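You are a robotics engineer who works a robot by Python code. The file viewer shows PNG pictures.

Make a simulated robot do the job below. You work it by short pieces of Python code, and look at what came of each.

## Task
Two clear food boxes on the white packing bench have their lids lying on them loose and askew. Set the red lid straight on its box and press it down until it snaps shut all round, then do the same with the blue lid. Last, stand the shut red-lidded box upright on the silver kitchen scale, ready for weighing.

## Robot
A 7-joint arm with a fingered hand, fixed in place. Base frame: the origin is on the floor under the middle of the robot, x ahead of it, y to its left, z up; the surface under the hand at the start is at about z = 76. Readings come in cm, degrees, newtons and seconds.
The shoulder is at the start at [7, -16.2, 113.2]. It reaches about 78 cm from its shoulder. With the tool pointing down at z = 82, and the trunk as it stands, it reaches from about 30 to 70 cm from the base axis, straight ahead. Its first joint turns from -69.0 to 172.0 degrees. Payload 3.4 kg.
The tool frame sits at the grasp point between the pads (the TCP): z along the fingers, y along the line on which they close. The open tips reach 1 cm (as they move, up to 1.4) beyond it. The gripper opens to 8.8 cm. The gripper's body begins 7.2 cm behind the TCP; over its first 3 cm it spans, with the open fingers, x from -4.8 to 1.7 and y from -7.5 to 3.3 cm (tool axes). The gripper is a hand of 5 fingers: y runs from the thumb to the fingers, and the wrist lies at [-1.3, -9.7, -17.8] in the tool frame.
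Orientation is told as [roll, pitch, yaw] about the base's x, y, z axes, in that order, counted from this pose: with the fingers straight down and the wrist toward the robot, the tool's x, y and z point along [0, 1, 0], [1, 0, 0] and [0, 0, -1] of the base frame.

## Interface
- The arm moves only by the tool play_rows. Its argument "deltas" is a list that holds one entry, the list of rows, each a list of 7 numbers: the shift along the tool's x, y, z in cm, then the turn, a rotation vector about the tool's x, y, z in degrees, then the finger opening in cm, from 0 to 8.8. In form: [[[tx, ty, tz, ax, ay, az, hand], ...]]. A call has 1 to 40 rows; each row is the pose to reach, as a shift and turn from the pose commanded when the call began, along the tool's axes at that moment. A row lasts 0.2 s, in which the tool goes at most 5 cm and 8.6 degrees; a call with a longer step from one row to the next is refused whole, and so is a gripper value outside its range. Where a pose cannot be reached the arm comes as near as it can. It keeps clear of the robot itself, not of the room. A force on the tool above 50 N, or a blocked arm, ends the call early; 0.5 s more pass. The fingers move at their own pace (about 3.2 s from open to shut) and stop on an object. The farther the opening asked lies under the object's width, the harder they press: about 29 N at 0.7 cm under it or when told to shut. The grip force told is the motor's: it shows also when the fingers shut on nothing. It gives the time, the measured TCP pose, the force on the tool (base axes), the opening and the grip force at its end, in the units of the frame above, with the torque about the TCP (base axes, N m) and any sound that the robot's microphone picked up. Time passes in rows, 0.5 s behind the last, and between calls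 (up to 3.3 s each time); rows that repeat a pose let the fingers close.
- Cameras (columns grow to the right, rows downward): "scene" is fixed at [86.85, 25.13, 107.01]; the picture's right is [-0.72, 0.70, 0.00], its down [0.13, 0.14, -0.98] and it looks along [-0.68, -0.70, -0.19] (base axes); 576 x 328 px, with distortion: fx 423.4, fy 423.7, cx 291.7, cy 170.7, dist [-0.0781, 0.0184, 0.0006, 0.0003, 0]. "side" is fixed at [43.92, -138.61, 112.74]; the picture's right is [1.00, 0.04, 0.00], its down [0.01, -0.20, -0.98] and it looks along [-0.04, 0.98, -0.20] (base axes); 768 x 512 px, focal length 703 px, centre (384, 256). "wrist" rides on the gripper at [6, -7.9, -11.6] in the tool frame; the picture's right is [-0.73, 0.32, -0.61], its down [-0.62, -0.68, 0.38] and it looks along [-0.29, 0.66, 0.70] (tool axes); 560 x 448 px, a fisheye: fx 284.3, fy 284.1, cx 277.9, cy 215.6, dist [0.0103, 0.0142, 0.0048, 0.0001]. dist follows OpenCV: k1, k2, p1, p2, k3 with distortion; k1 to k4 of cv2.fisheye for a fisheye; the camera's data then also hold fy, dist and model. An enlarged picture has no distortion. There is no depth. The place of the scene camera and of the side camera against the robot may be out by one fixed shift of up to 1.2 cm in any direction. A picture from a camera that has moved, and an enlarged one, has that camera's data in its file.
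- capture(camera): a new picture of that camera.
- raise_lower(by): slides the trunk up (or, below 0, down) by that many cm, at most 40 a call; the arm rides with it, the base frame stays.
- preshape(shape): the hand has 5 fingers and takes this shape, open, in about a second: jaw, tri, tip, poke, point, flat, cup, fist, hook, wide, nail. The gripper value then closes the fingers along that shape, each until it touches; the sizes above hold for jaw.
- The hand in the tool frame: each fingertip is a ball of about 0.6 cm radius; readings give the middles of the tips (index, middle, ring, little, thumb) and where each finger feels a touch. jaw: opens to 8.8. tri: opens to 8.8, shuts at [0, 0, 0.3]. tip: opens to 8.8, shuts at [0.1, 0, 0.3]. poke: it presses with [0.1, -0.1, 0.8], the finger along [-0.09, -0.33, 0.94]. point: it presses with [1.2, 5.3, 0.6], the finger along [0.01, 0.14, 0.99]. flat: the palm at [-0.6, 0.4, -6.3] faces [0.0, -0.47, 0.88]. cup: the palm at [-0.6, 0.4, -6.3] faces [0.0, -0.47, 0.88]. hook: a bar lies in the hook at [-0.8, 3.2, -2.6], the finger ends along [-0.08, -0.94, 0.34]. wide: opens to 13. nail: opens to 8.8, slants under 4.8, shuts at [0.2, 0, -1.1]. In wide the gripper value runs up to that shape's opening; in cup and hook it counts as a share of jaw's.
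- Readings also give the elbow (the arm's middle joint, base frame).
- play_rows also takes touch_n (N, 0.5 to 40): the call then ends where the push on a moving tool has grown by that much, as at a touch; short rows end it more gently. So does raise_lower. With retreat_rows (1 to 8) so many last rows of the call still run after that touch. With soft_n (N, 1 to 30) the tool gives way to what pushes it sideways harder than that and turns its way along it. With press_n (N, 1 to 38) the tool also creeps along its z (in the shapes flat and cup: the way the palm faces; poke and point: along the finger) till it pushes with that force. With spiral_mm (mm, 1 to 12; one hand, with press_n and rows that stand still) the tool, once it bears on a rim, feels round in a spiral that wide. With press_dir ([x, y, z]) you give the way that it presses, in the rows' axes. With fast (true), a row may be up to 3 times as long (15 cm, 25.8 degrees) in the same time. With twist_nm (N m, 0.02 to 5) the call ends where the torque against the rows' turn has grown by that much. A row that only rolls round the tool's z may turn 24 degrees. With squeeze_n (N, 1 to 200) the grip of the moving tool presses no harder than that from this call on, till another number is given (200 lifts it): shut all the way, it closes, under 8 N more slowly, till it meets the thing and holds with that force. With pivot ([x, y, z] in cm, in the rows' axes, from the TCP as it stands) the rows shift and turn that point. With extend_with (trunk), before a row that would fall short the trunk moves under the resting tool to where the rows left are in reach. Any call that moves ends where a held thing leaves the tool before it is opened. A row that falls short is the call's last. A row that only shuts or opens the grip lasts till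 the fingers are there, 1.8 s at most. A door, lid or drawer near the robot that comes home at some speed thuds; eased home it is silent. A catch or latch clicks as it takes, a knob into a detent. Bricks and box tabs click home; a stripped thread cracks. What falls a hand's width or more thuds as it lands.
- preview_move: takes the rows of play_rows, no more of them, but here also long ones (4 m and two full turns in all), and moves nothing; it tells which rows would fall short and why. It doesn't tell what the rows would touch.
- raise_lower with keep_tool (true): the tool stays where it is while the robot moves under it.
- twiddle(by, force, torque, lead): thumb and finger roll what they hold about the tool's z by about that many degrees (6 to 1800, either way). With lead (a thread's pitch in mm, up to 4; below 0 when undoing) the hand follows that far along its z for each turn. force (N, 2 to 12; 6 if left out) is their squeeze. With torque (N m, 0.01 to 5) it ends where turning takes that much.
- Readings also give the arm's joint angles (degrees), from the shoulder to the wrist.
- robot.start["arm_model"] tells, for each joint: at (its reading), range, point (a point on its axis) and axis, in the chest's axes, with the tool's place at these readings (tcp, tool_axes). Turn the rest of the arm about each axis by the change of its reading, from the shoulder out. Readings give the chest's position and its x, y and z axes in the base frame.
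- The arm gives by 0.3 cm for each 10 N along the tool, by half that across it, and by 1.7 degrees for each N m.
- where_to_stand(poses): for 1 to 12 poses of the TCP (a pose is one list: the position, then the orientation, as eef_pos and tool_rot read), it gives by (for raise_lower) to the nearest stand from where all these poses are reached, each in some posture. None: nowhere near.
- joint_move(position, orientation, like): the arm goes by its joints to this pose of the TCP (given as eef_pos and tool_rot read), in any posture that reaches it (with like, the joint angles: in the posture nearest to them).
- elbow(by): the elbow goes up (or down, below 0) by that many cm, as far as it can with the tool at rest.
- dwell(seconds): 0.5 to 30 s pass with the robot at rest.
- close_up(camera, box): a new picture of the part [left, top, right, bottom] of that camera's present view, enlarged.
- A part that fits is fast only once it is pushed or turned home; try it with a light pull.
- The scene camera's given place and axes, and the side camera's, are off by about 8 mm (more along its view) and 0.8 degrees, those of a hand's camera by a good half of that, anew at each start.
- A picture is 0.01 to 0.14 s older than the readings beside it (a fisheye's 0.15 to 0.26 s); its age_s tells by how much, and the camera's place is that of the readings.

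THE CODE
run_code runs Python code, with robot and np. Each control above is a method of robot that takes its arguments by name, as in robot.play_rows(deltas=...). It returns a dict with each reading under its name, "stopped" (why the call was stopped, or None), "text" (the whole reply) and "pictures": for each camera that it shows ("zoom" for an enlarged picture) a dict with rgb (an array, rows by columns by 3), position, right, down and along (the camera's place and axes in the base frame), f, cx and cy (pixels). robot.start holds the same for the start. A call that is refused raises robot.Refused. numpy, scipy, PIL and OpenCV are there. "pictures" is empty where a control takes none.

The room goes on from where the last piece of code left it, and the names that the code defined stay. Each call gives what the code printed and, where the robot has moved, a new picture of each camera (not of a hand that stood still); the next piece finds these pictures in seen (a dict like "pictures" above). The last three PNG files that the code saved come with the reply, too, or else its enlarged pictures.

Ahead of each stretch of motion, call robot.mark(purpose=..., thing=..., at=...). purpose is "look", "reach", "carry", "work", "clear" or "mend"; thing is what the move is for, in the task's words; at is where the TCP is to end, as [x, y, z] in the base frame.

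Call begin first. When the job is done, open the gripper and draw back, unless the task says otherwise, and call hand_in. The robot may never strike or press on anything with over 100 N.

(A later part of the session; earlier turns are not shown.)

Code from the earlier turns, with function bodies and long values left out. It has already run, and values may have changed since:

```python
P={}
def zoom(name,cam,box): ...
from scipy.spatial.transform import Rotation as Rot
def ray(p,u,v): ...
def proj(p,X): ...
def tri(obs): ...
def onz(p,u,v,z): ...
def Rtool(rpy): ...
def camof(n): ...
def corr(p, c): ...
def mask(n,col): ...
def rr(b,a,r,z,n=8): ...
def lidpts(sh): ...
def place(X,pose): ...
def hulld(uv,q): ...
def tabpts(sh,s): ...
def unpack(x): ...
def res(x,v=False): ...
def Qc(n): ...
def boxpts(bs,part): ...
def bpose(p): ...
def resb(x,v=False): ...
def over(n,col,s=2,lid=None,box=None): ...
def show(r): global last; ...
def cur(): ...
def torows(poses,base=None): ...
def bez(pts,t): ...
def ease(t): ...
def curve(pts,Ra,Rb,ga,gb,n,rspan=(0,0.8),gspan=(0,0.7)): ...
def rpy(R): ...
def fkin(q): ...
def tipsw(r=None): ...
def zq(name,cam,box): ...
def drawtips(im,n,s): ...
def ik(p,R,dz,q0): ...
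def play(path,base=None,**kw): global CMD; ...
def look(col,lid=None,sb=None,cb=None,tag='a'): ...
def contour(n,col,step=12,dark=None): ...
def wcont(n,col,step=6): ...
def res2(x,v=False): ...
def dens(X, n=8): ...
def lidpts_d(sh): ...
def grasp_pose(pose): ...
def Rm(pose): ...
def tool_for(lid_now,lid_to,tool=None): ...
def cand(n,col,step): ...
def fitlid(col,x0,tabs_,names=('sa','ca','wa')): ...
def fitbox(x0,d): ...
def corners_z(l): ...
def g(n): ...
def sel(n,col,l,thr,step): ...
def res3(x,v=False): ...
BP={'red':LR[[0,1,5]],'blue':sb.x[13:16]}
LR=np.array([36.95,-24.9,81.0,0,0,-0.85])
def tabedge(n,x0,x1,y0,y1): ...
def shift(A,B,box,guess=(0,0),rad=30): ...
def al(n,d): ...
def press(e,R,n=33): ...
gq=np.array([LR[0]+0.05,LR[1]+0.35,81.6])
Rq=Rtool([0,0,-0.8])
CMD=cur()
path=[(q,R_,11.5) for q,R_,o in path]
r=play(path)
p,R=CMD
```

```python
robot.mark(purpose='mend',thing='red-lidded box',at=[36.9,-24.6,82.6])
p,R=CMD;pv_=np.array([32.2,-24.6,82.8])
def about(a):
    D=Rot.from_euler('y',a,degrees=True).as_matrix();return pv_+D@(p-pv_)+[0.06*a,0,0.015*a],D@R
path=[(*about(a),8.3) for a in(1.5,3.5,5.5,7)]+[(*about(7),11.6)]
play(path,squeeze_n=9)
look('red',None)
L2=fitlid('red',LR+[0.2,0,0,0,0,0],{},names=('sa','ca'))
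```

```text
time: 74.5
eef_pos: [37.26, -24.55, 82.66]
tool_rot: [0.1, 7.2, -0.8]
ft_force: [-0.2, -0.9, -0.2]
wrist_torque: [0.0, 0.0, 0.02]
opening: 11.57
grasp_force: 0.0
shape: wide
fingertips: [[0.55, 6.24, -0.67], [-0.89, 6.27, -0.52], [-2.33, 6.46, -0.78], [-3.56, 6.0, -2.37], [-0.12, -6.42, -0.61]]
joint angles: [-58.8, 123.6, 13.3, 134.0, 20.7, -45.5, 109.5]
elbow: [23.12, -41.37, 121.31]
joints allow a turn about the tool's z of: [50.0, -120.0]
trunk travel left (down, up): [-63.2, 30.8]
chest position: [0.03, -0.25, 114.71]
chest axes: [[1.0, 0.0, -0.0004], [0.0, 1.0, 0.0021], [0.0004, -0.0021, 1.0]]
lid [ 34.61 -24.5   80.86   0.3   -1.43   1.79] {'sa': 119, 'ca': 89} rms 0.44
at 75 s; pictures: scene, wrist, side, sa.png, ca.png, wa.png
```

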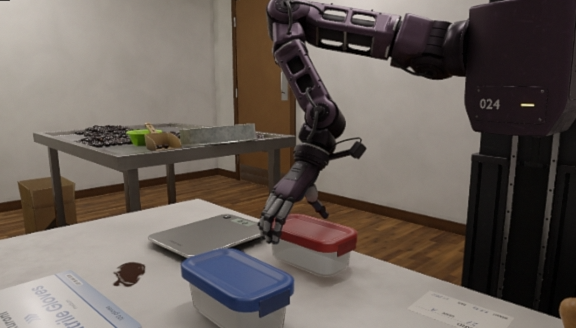

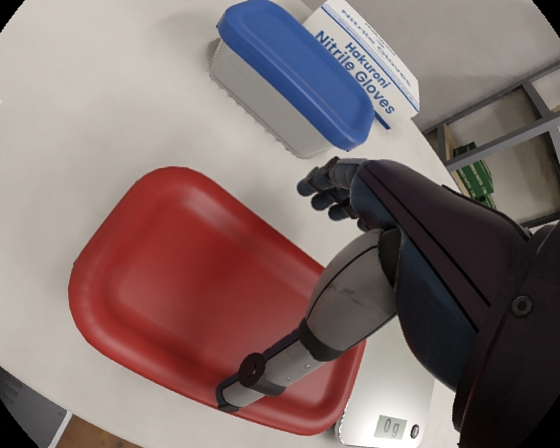

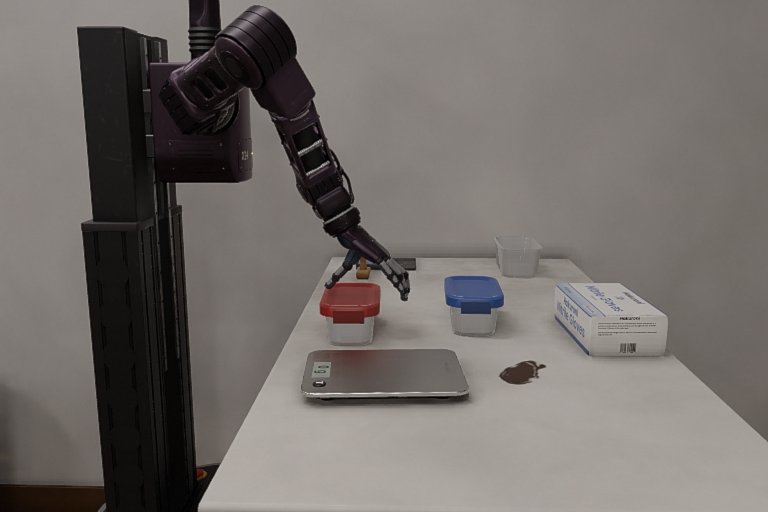

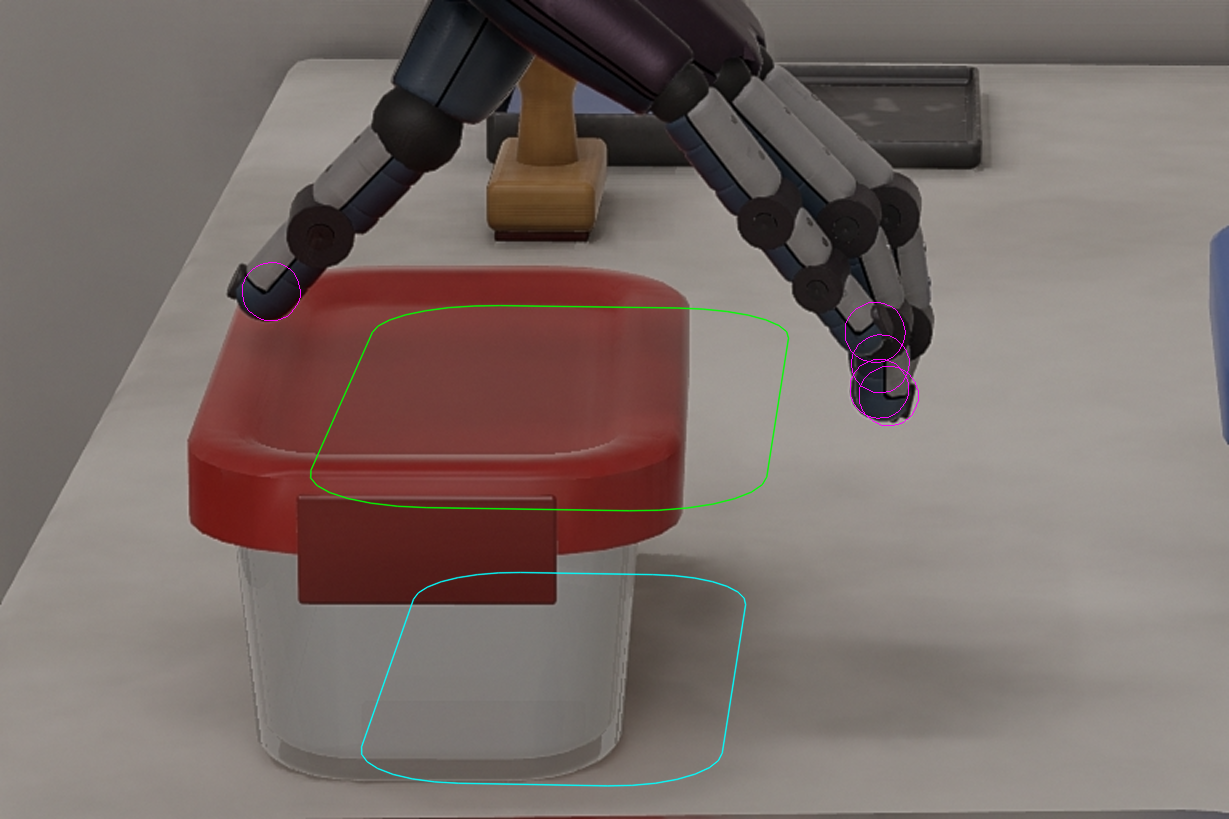

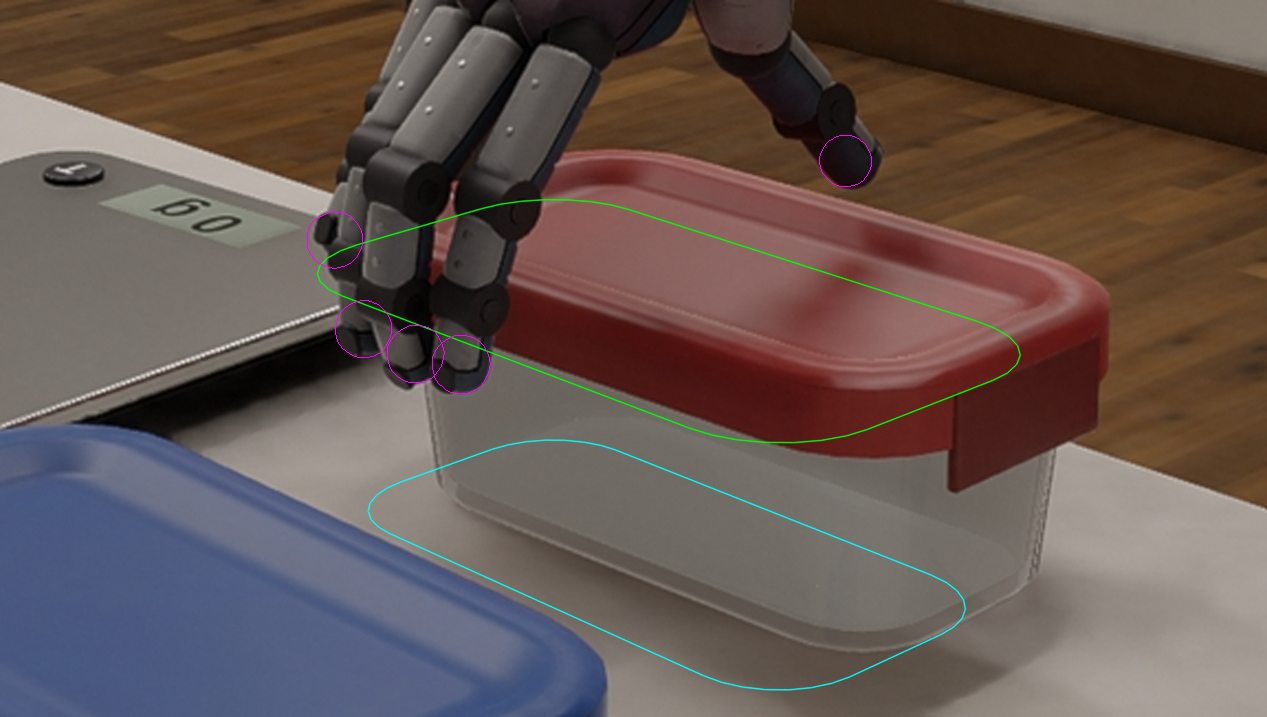

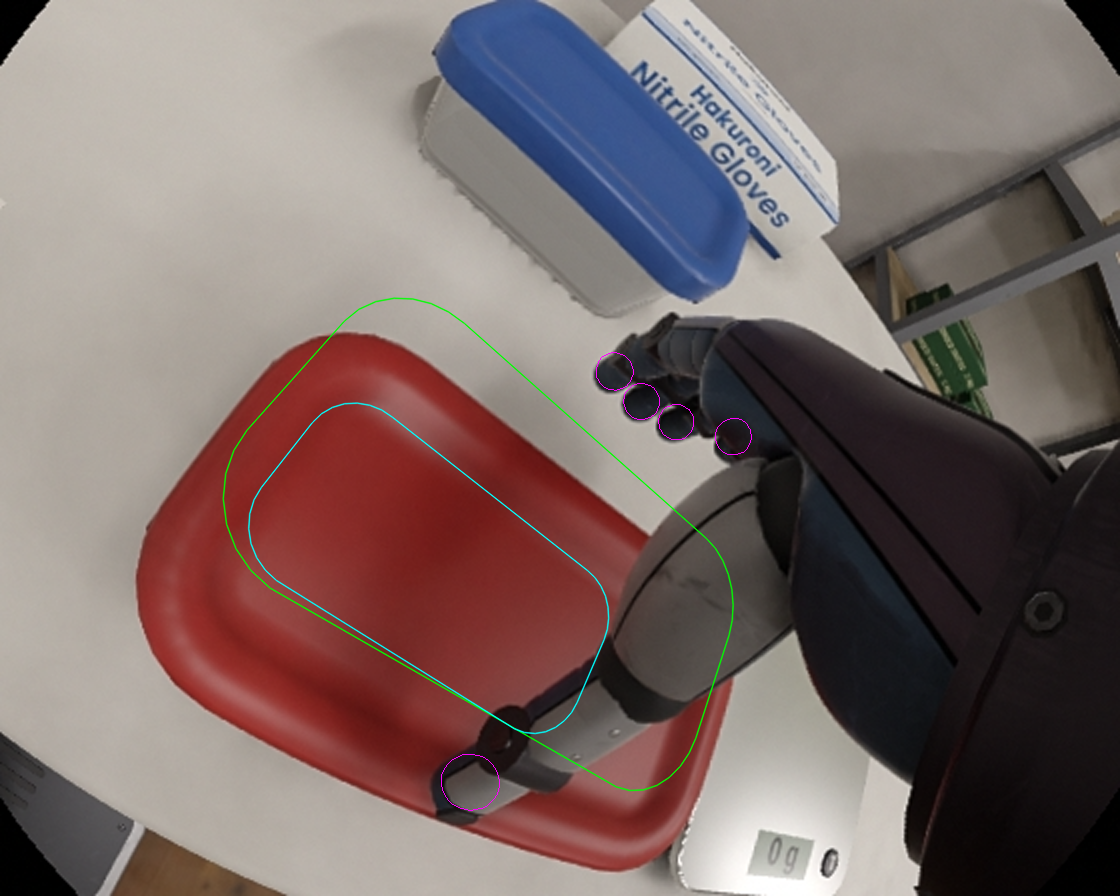

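```python
L2=fitlid('red',[34.65,-24.6,81,0,0,1.8],{'sa':np.array([(297,496),(556,496),(556,604),(298,604)])/1.6,'ca':np.array([(1100,337),(951,394),(948,493),(1097,426)])/2.2},names=('sa','ca','wa'))
BP['red']=L2[[0,1,5]]
gq=np.array([L2[0]-0.02,L2[1]+0.35,81.45]);Rq=Rtool([0,0,L2[5]])
CMD=cur();p,R=CMD
path=curve([p,[gq[0]-0.3,gq[1],83.2],gq+[-0.1,0,1.6],gq],R,Rq,11.5,11.5,7,rspan=(0.35,1))
for q,R_,o in path: print(q,q+R_@np.array([0,-6.4,-0.6]),q+R_@np.array([-1,6.3,-0.5]))
pv=robot.preview_move(deltas=[torows(path+[(gq+[0.3,0,1.5],Rq,9),(gq+[1.5,-1,3.5],Rq,9)],CMD)])['text'];print(pv)
if pv.startswith('every') and abs(L2[2]-81)<0.12:
    robot.mark(purpose='mend',thing='red-lidded box',at=gq.round(1).tolist())
    play(path+[(gq,Rq,11.5),(gq,Rq,8.6),(gq,Rq,8.6)],squeeze_n=9)
    look('red',L2)
```

```text
lid [ 34.64 -24.81  80.99  -0.05  -0.21   1.84] {'sa': 130, 'ca': 74, 'wa': 118} rms 0.42
[ 37.07 -24.54  82.7 ] [ 30.79 -24.46  84.09] [ 43.36 -25.63  82.4 ]
[ 36.52 -24.53  82.79] [ 30.25 -24.44  84.19] [ 42.82 -25.62  82.5 ]
[ 35.73 -24.5   82.91] [ 29.45 -24.42  84.28] [ 42.03 -25.58  82.64]
[ 34.86 -24.47  82.88] [ 28.54 -24.46  84.08] [ 41.17 -25.48  82.8 ]
[ 34.57 -24.46  82.2 ] [ 28.21 -24.54  83.12] [ 40.9  -25.37  82.38]
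[ 34.6  -24.46  81.65] [ 28.22 -24.63  82.34] [ 40.94 -25.29  82.06]
[ 34.62 -24.46  81.45] [ 28.22 -24.66  82.05] [ 40.95 -25.25  81.95]
every row is in reach
fingertips at the last pose, as now bent (base frame): [[42.4, -24.7, 85.8], [42.6, -26.1, 85.6], [42.7, -27.5, 85.9], [42.2, -28.8, 87.5], [29.7, -25.7, 85.8]]
time: 77.7
eef_pos: [34.65, -24.42, 81.83]
tool_rot: [-0.1, -0.1, 1.7]
ft_force: [-0.2, -0.1, 3.8]
mean force: [-0.11, 0.04, 2.08]
wrist_torque: [0.02, -0.19, -0.04]
opening: 9.18
grasp_force: 5.8
shape: wide
fingertips: [[0.54, 5.64, -0.09], [-0.88, 5.18, 0.23], [-2.4, 5.24, -0.09], [-3.45, 4.42, -1.39], [-0.08, -5.57, -0.07]]
touch: [[0.49, 4.8, -0.91], [-0.81, 4.84, 0.26], [-2.29, 4.8, -0.4], [-3.45, 4.39, -0.89], [0.1, -4.94, -0.99]]
joint angles: [-65.3, 113.9, 13.9, 139.9, 2.6, -54.1, 110.3]
elbow: [19.98, -44.02, 117.67]
joints allow a turn about the tool's z of: [10.0, -150.0]
trunk travel left (down, up): [-63.2, 30.8]
chest position: [-0.1, -0.27, 114.73]
chest axes: [[1.0, 0.0, 0.0003], [0.0, 1.0, 0.0018], [-0.0003, -0.0018, 1.0]]
at 78 s; pictures: scene, wrist, side, sa.png, ca.png, wa.png
```

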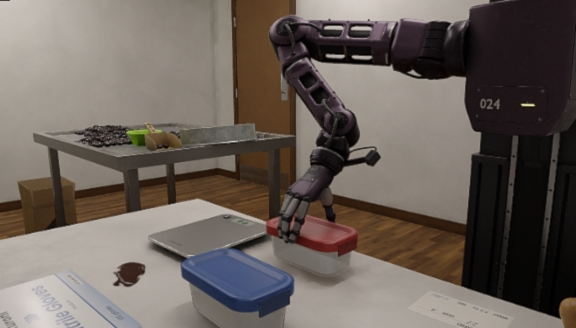

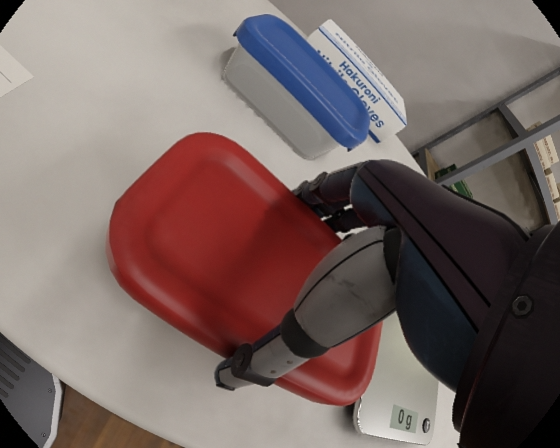

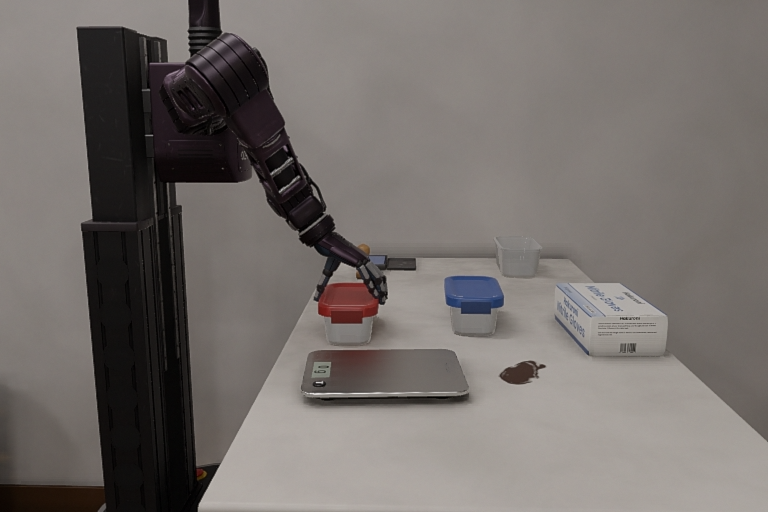

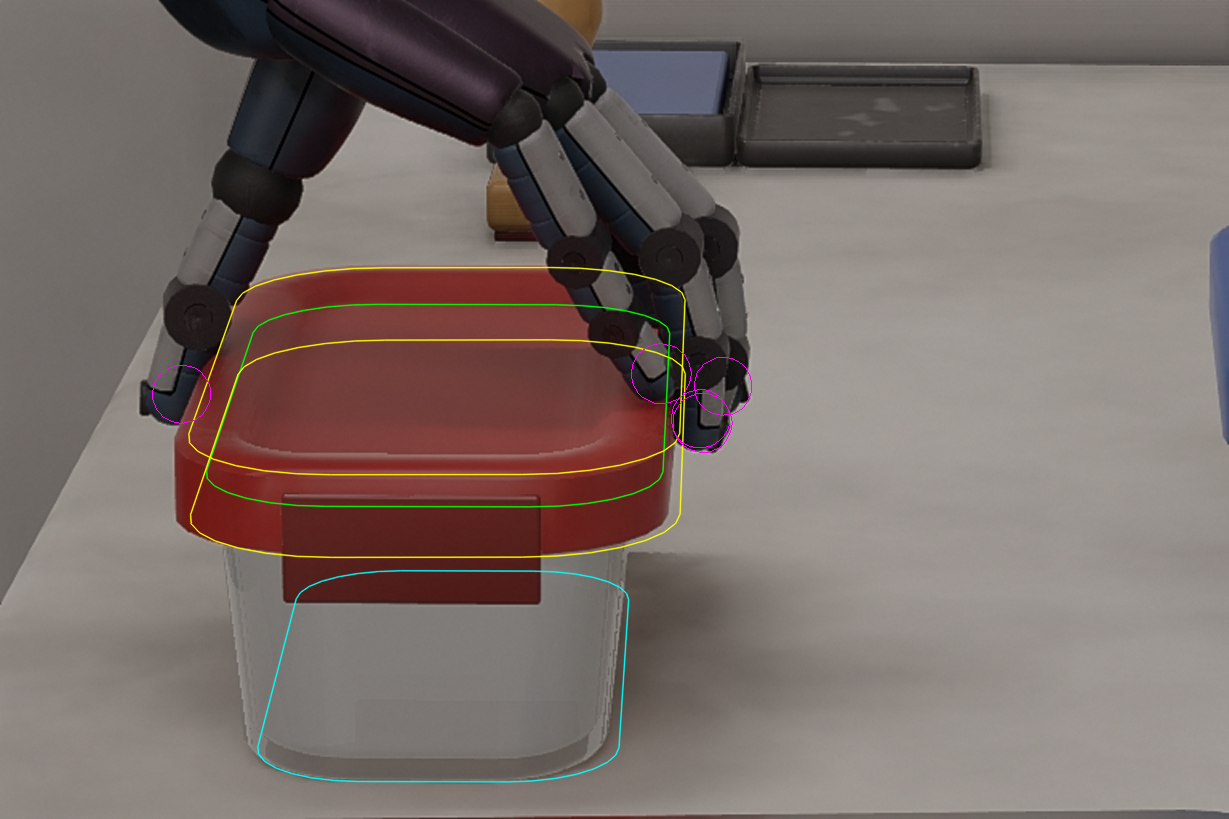

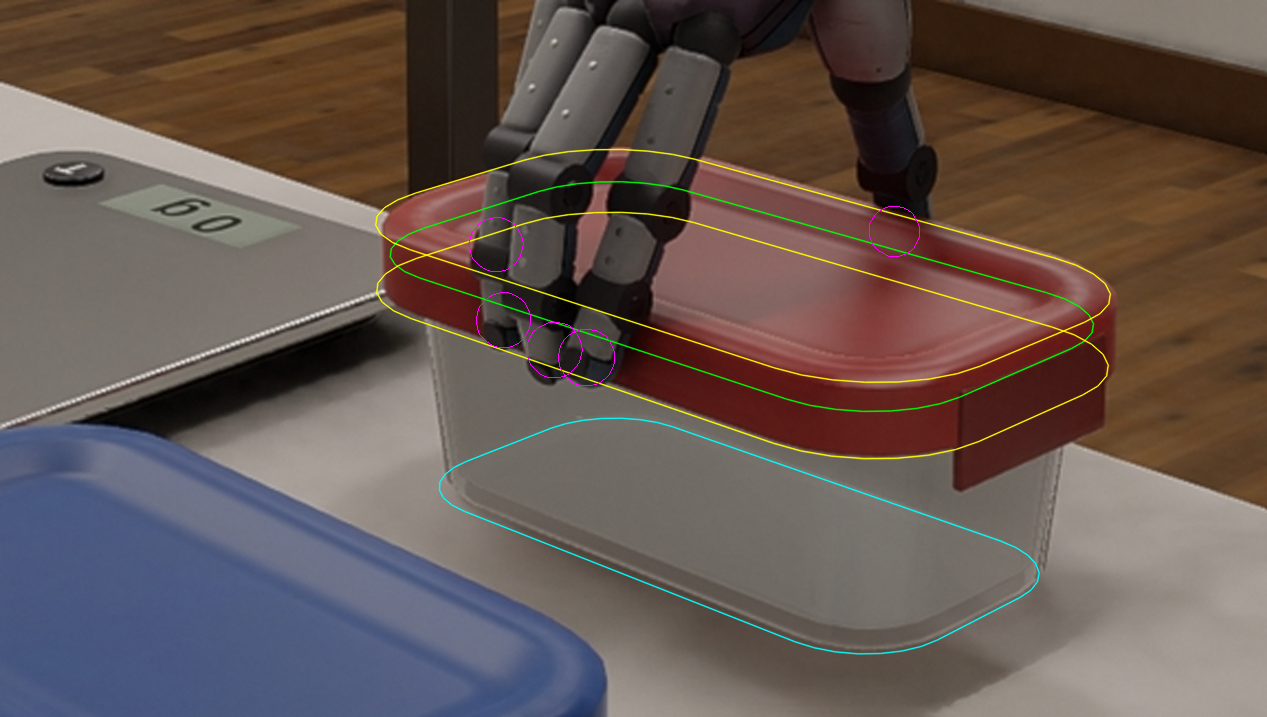

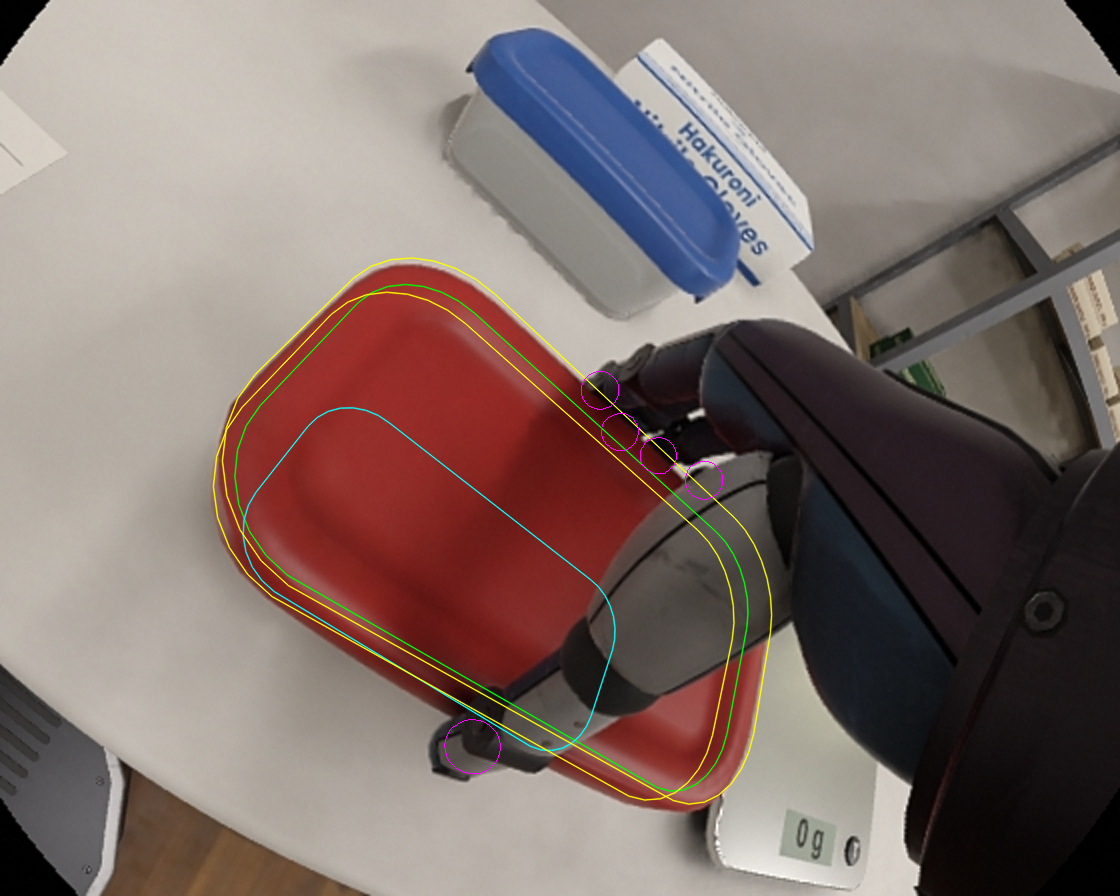

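```python
L3=fitlid('red',L2+[-.25,0,0,0,0,0],{},names=('sa','ca'))
g0=CMD[0].copy()
gq=np.array([L3[0]+0.12,L3[1]+0.35,80.95])
path=[(g0,Rq,11.7),((g0+gq)/2,Rq,11.7),(gq,Rq,11.7)]
pv=robot.preview_move(deltas=[torows(path,CMD)])['text'];print(pv)
if pv.startswith('every'):
    robot.mark(purpose='mend',thing='red-lidded box',at=gq.round(1).tolist())
    r=play(path)
    if r['eef_pos'][2]<81.35:
        play([(gq,Rq,8.6),(gq,Rq,8.6)],squeeze_n=9)
    look('red',L3)
```

```text
lid [ 34.44 -24.78  80.99  -0.11  -0.08   0.81] {'sa': 106, 'ca': 79} rms 0.36
every row is in reach
fingertips at the last pose, as now bent (base frame): [[40.2, -23.7, 81.2], [39.8, -25.1, 80.9], [39.9, -26.5, 81.2], [39.1, -27.8, 82.5], [29.0, -24.6, 81.2]]
time: 79.8
eef_pos: [34.58, -24.44, 81.14]
tool_rot: [-0.1, 0.0, 1.7]
ft_force: [0.2, -0.6, 1.7]
wrist_torque: [-0.01, 0.05, 0.02]
opening: 11.81
grasp_force: 0.1
shape: wide
fingertips: [[0.55, 6.36, -0.75], [-1.07, 6.42, -0.63], [-2.29, 6.48, -0.97], [-3.67, 5.74, -2.34], [0.03, -6.66, -0.86]]
touch: [-, -, -, -, [-0.13, -5.12, -1.65]]
joint angles: [-66.6, 116.3, 12.5, 138.8, -0.3, -54.0, 114.4]
elbow: [21.24, -43.6, 117.76]
joints allow a turn about the tool's z of: [0.0, -140.0]
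trunk travel left (down, up): [-63.3, 30.7]
chest position: [-0.06, -0.3, 114.76]
chest axes: [[1.0, 0.0, -0.0001], [0.0, 1.0, 0.0021], [0.0001, -0.0021, 1.0]]
time: 81.2
eef_pos: [34.6, -24.42, 81.19]
tool_rot: [-0.1, -0.1, 1.7]
ft_force: [0.3, 0.2, 2.9]
mean force: [-0.24, 0.14, 2.91]
wrist_torque: [-0.03, -0.03, 0.06]
opening: 10.17
grasp_force: 6.7
shape: wide
fingertips: [[0.49, 5.57, -0.08], [-0.87, 5.43, 0.01], [-2.27, 5.05, -0.04], [-3.56, 4.97, -1.71], [0.02, -5.64, -0.35]]
touch: [[0.62, 4.76, -1.62], -, [-2.46, 4.59, -1.61], [-3.72, 4.65, -1.61], [-0.06, -5.07, -1.64]]
joint angles: [-66.6, 116.3, 12.5, 138.9, -0.4, -54.1, 114.4]
elbow: [21.24, -43.6, 117.76]
joints allow a turn about the tool's z of: [0.0, -140.0]
trunk travel left (down, up): [-63.3, 30.7]
chest position: [-0.07, -0.29, 114.76]
chest axes: [[1.0, 0.0, 0.0], [0.0, 1.0, 0.002], [0.0, -0.002, 1.0]]
at 81 s; pictures: scene, wrist, side, sa.png, ca.png, wa.png
```

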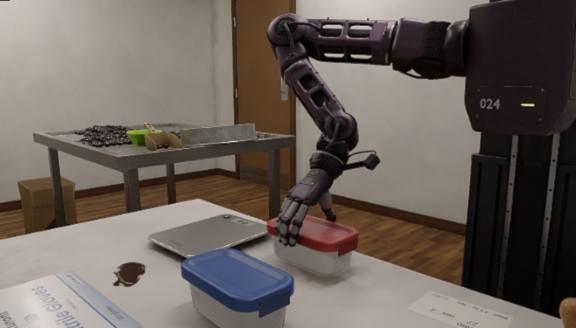

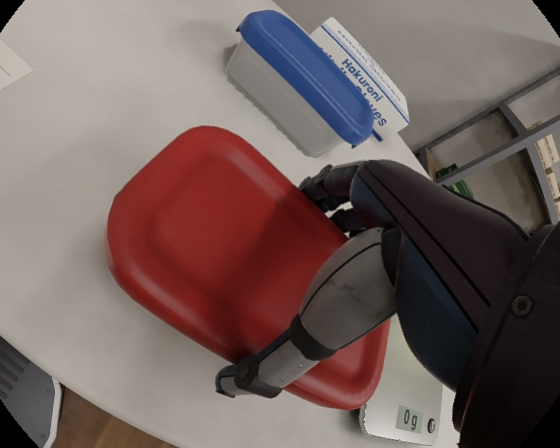

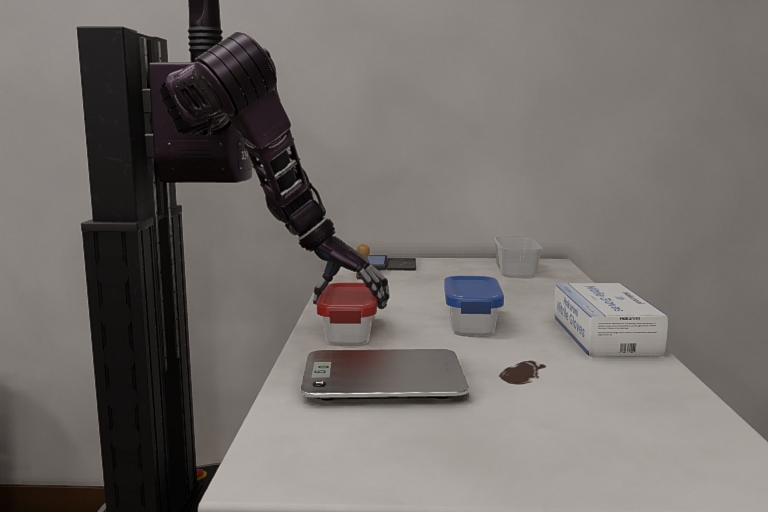

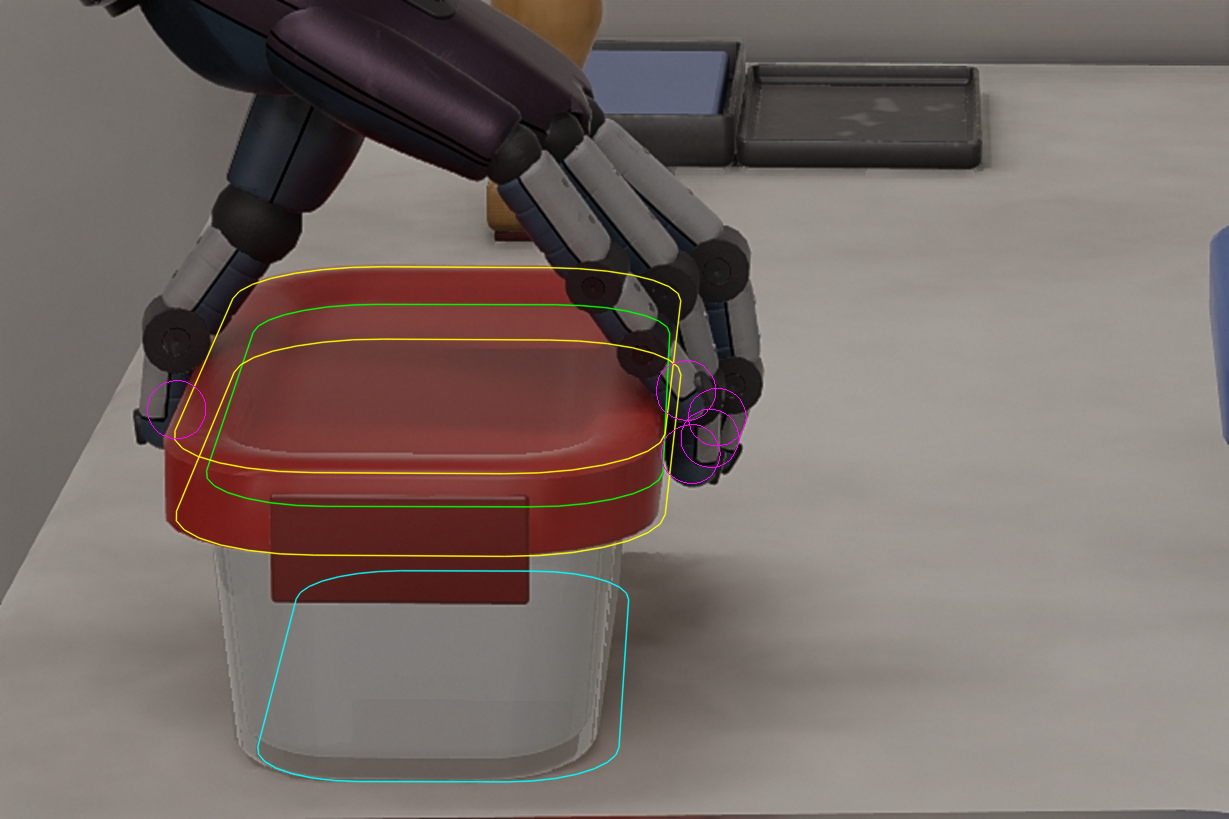

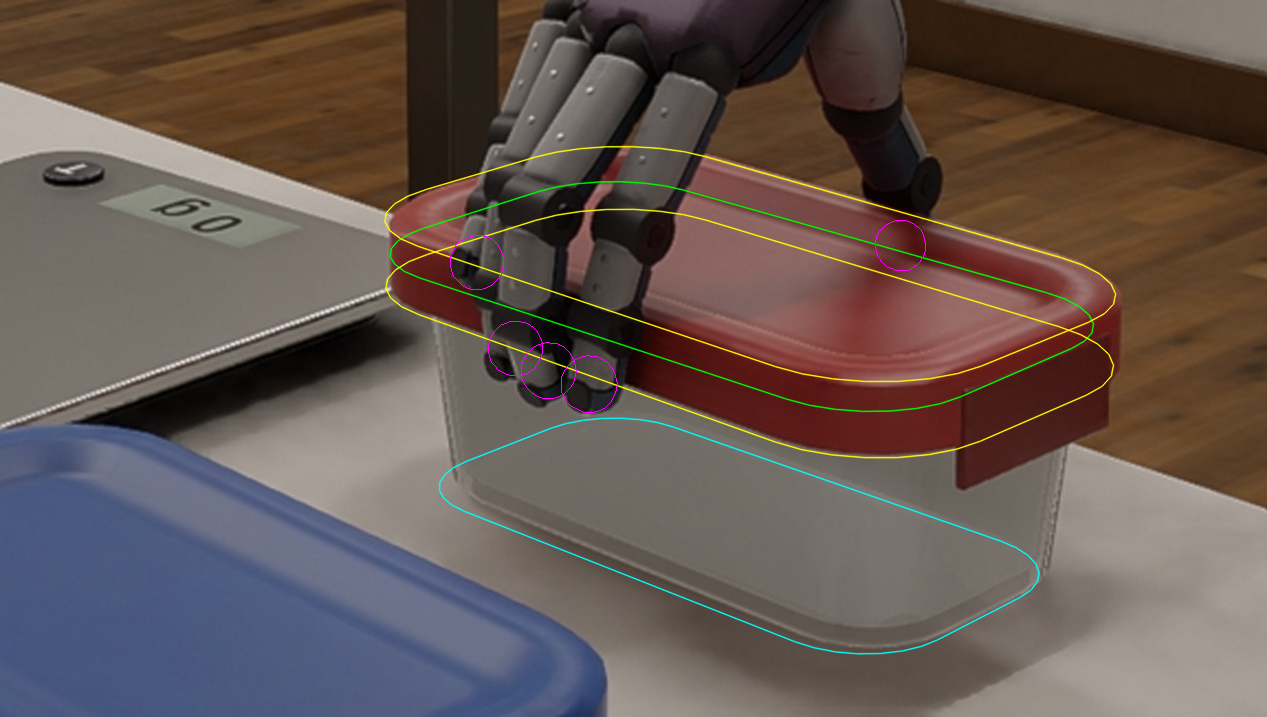

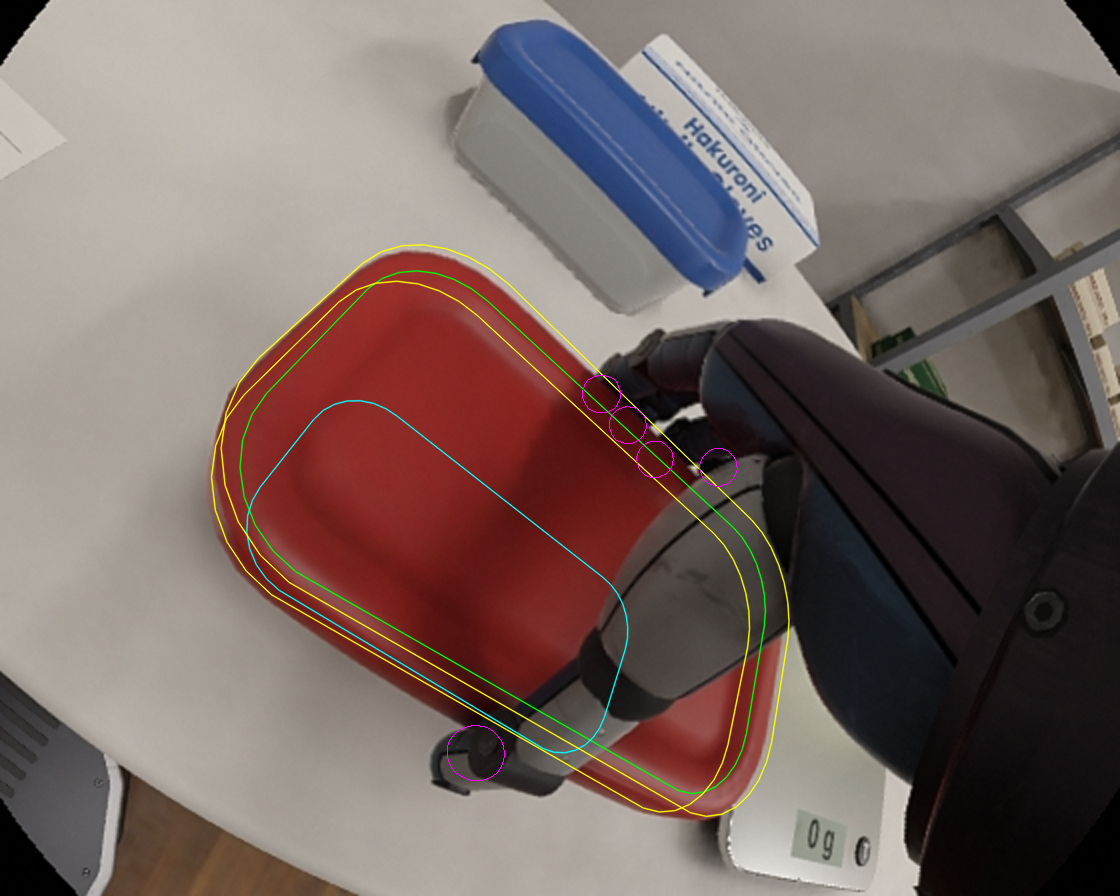

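```python
robot.mark(purpose='carry',thing='red-lidded box',at=[42.5,-46.7,83.0])
p,R=CMD
P['wG']=P['wa']
play([(p+[0.15*z,0,z],R,8.6) for z in(0.25,0.6,1.1,1.6)])
look('red',None)
Lh=fitlid('red',L3+[0,0,1.15,0,0,0],{},names=('sa','ca','wa'))
```

```text
time: 82.5
eef_pos: [34.65, -24.41, 82.53]
tool_rot: [0.0, -0.1, 1.6]
ft_force: [0.0, -1.0, -1.1]
wrist_torque: [-0.01, -0.02, -0.02]
opening: 9.86
grasp_force: 9.5
shape: wide
fingertips: [[0.54, 5.41, -0.12], [-0.95, 5.12, 0.2], [-2.31, 5.21, -0.09], [-3.69, 4.95, -1.72], [-0.07, -5.47, -0.14]]
touch: [[0.6, 4.8, -1.44], [-0.96, 4.67, 0.22], [-2.21, 4.63, -0.31], [-3.62, 4.69, -1.37], [0.05, -4.99, -1.32]]
joint angles: [-61.0, 115.6, 10.1, 140.7, 2.8, -53.4, 112.2]
elbow: [20.11, -43.77, 118.78]
joints allow a turn about the tool's z of: [30.0, -160.0]
trunk travel left (down, up): [-63.3, 30.7]
chest position: [0.06, -0.23, 114.78]
chest axes: [[1.0, 0.0, -0.0003], [0.0, 1.0, 0.0022], [0.0003, -0.0022, 1.0]]
lid [ 34.49 -24.79  82.28  -0.28   0.17   0.22] {'sa': 104, 'ca': 81, 'wa': 101} rms 0.35
at 83 s; pictures: scene, wrist, side, sa.png, ca.png, wa.png
```

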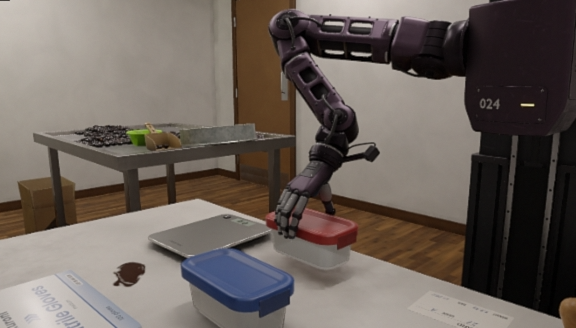

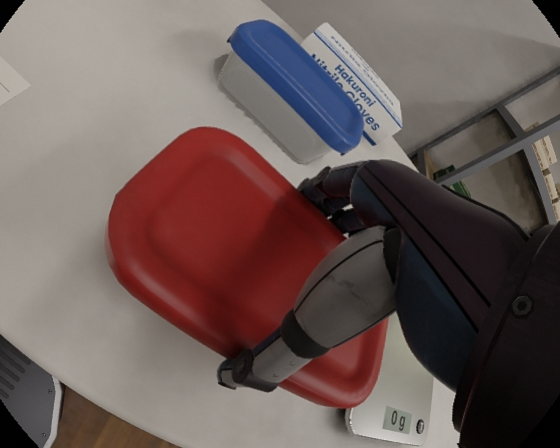

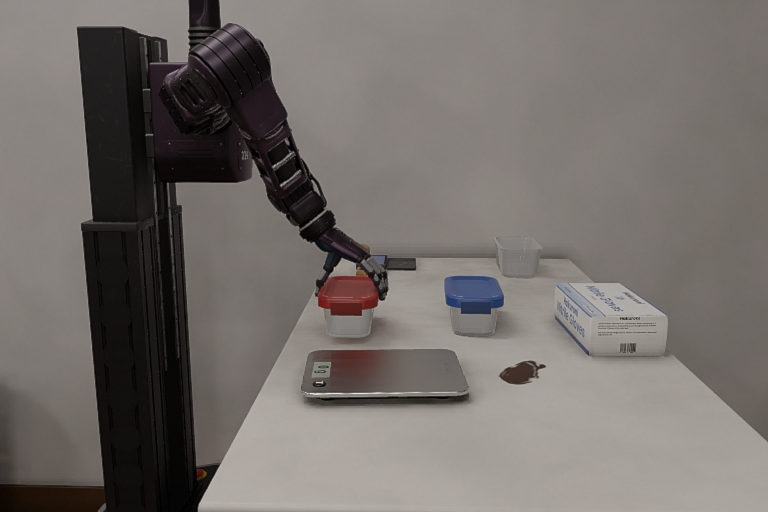

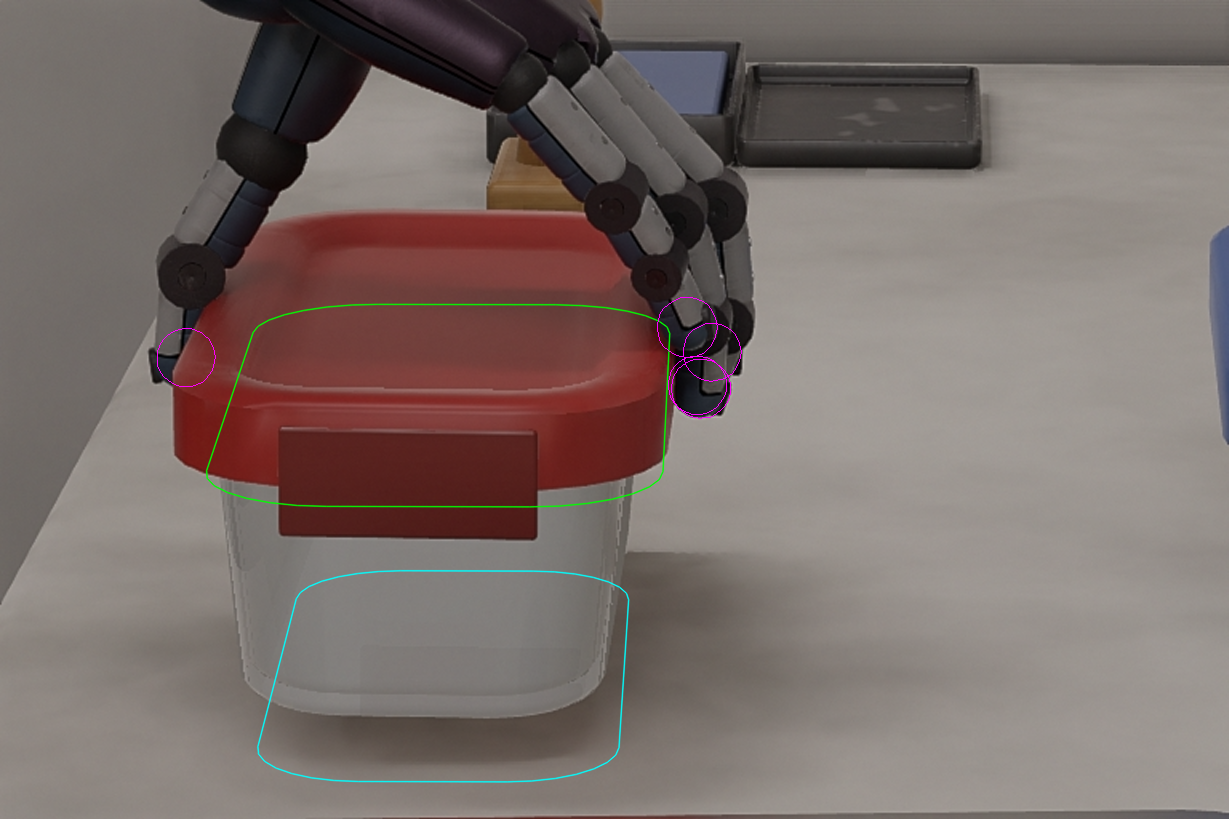

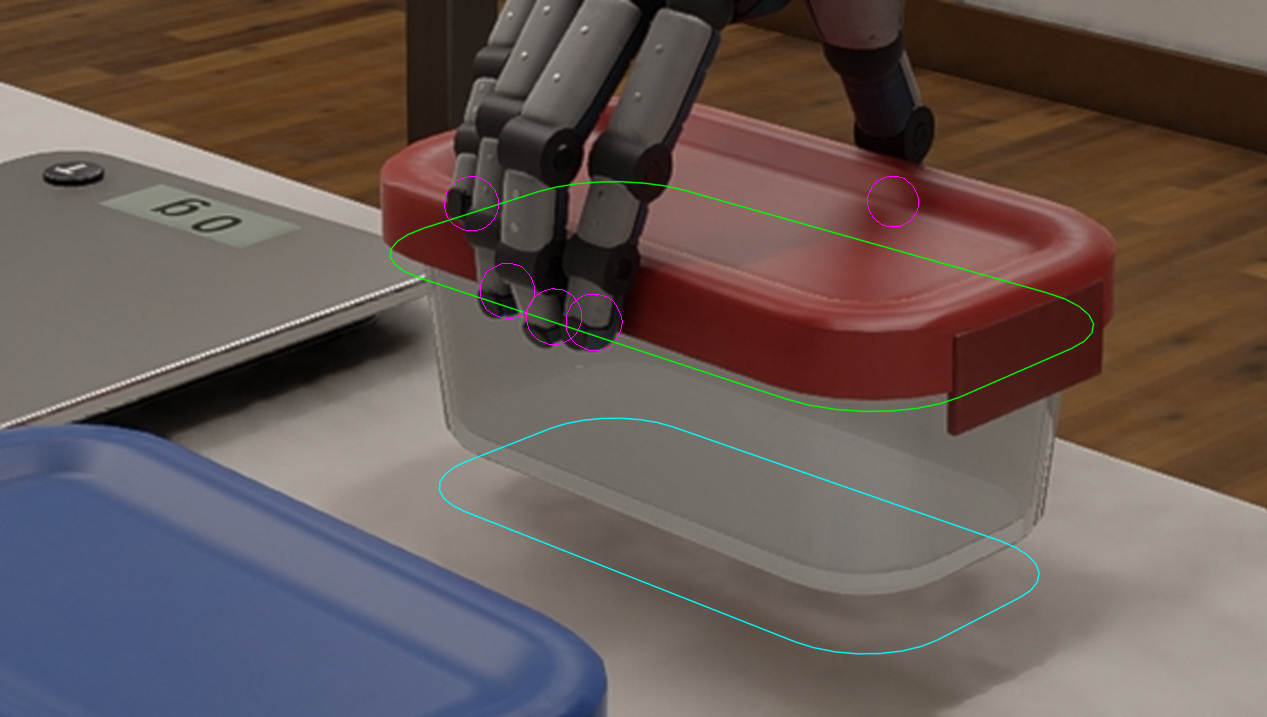

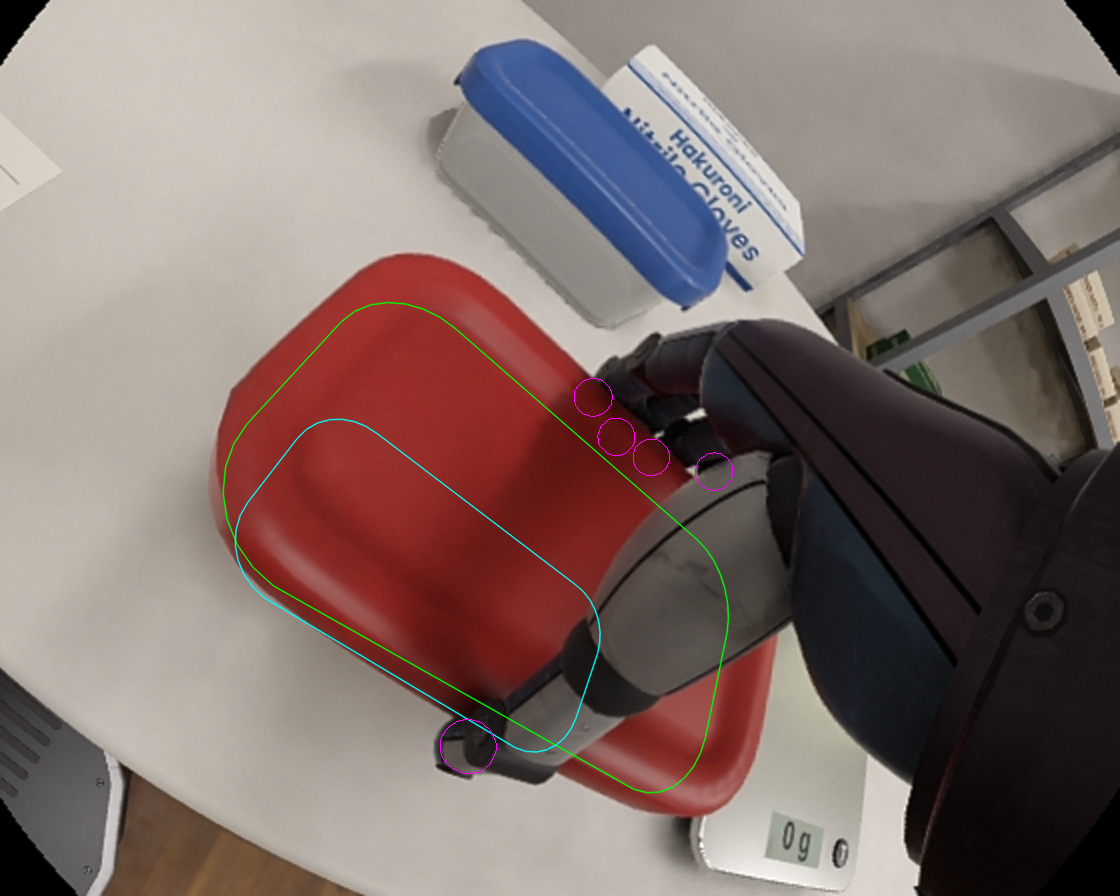

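```python
LT=np.array([41.9,-47.05,82.72,0,0,3.6])
tp,tR=tool_for(Lh,LT)
p,R=CMD
path=curve([p,p+[0.8,-0.8,3.2],p+[3,-8,3.6],tp+[0,0.5,3.2],tp+[0,0,0.8]],R,tR,8.6,8.6,15,rspan=(0.1,0.9))
for q,_,o in path: print(q)
pv=robot.preview_move(deltas=[torows(path+[(tp-[0,0,.5],tR,8.6)],CMD)])['text'];print(pv)
if pv.startswith('every'):
    robot.mark(purpose='carry',thing='red-lidded box',at=tp.round(1).tolist())
    play(path)
    BP['red']=LT[[0,1,5]]
    look('red',LT+[0,0,.8,0,0,0],sb=[295,280,480,410],cb=[140,170,280,262])
    Lh2=fitlid('red',LT+[0,0,.8,0,0,0],{},names=('sa','ca','wa'))
```

```text
[ 34.87 -24.51  82.8 ]
[ 35.1  -24.91  83.45]
[ 35.53 -25.88  84.19]
[ 36.09 -27.41  84.79]
[ 36.77 -29.35  85.23]
[ 37.51 -31.58  85.51]
[ 38.29 -34.    85.67]
[ 39.08 -36.47  85.72]
[ 39.84 -38.89  85.67]
[ 40.55 -41.15  85.52]
[ 41.16 -43.15  85.28]
[ 41.66 -44.78  84.95]
[ 42.01 -45.95  84.52]
[ 42.17 -46.57  84.04]
[ 42.19 -46.67  83.8 ]
every row is in reach
fingertips at the last pose, as now bent (base frame): [[47.6, -45.6, 82.8], [47.4, -47.1, 82.5], [47.6, -48.5, 82.8], [47.5, -49.8, 84.5], [36.8, -47.2, 82.9]]
time: 86.1
eef_pos: [42.26, -46.75, 83.9]
tool_rot: [-0.3, 0.0, 5.3]
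ft_force: [0.0, 0.4, -1.6]
wrist_torque: [-0.04, 0.0, -0.01]
opening: 9.73
grasp_force: 9.8
shape: wide
fingertips: [[0.52, 5.21, 0.0], [-0.87, 4.87, 0.27], [-2.3, 5.03, -0.01], [-3.59, 4.59, -1.5], [0.19, -5.77, -0.24]]
touch: [[0.52, 4.73, -1.27], [-0.91, 4.58, 0.26], [-2.38, 4.54, -0.3], [-3.53, 4.55, -1.1], [0.03, -5.07, -1.41]]
joint angles: [-37.7, 111.9, -14.0, 93.7, 8.2, 4.8, 98.7]
elbow: [16.03, -45.06, 121.67]
joints allow a turn about the tool's z of: [130.0, -50.0]
trunk travel left (down, up): [-63.3, 30.7]
chest position: [0.02, -0.37, 114.82]
chest axes: [[1.0, 0.0, -0.0003], [0.0, 1.0, 0.0027], [0.0003, -0.0027, 1.0]]
lid [ 41.88 -47.06  83.56   2.13   1.05   3.67] {'sa': 101, 'ca': 83, 'wa': 95} rms 0.3
at 86 s; pictures: scene, wrist, side, sa.png, ca.png, wa.png
```

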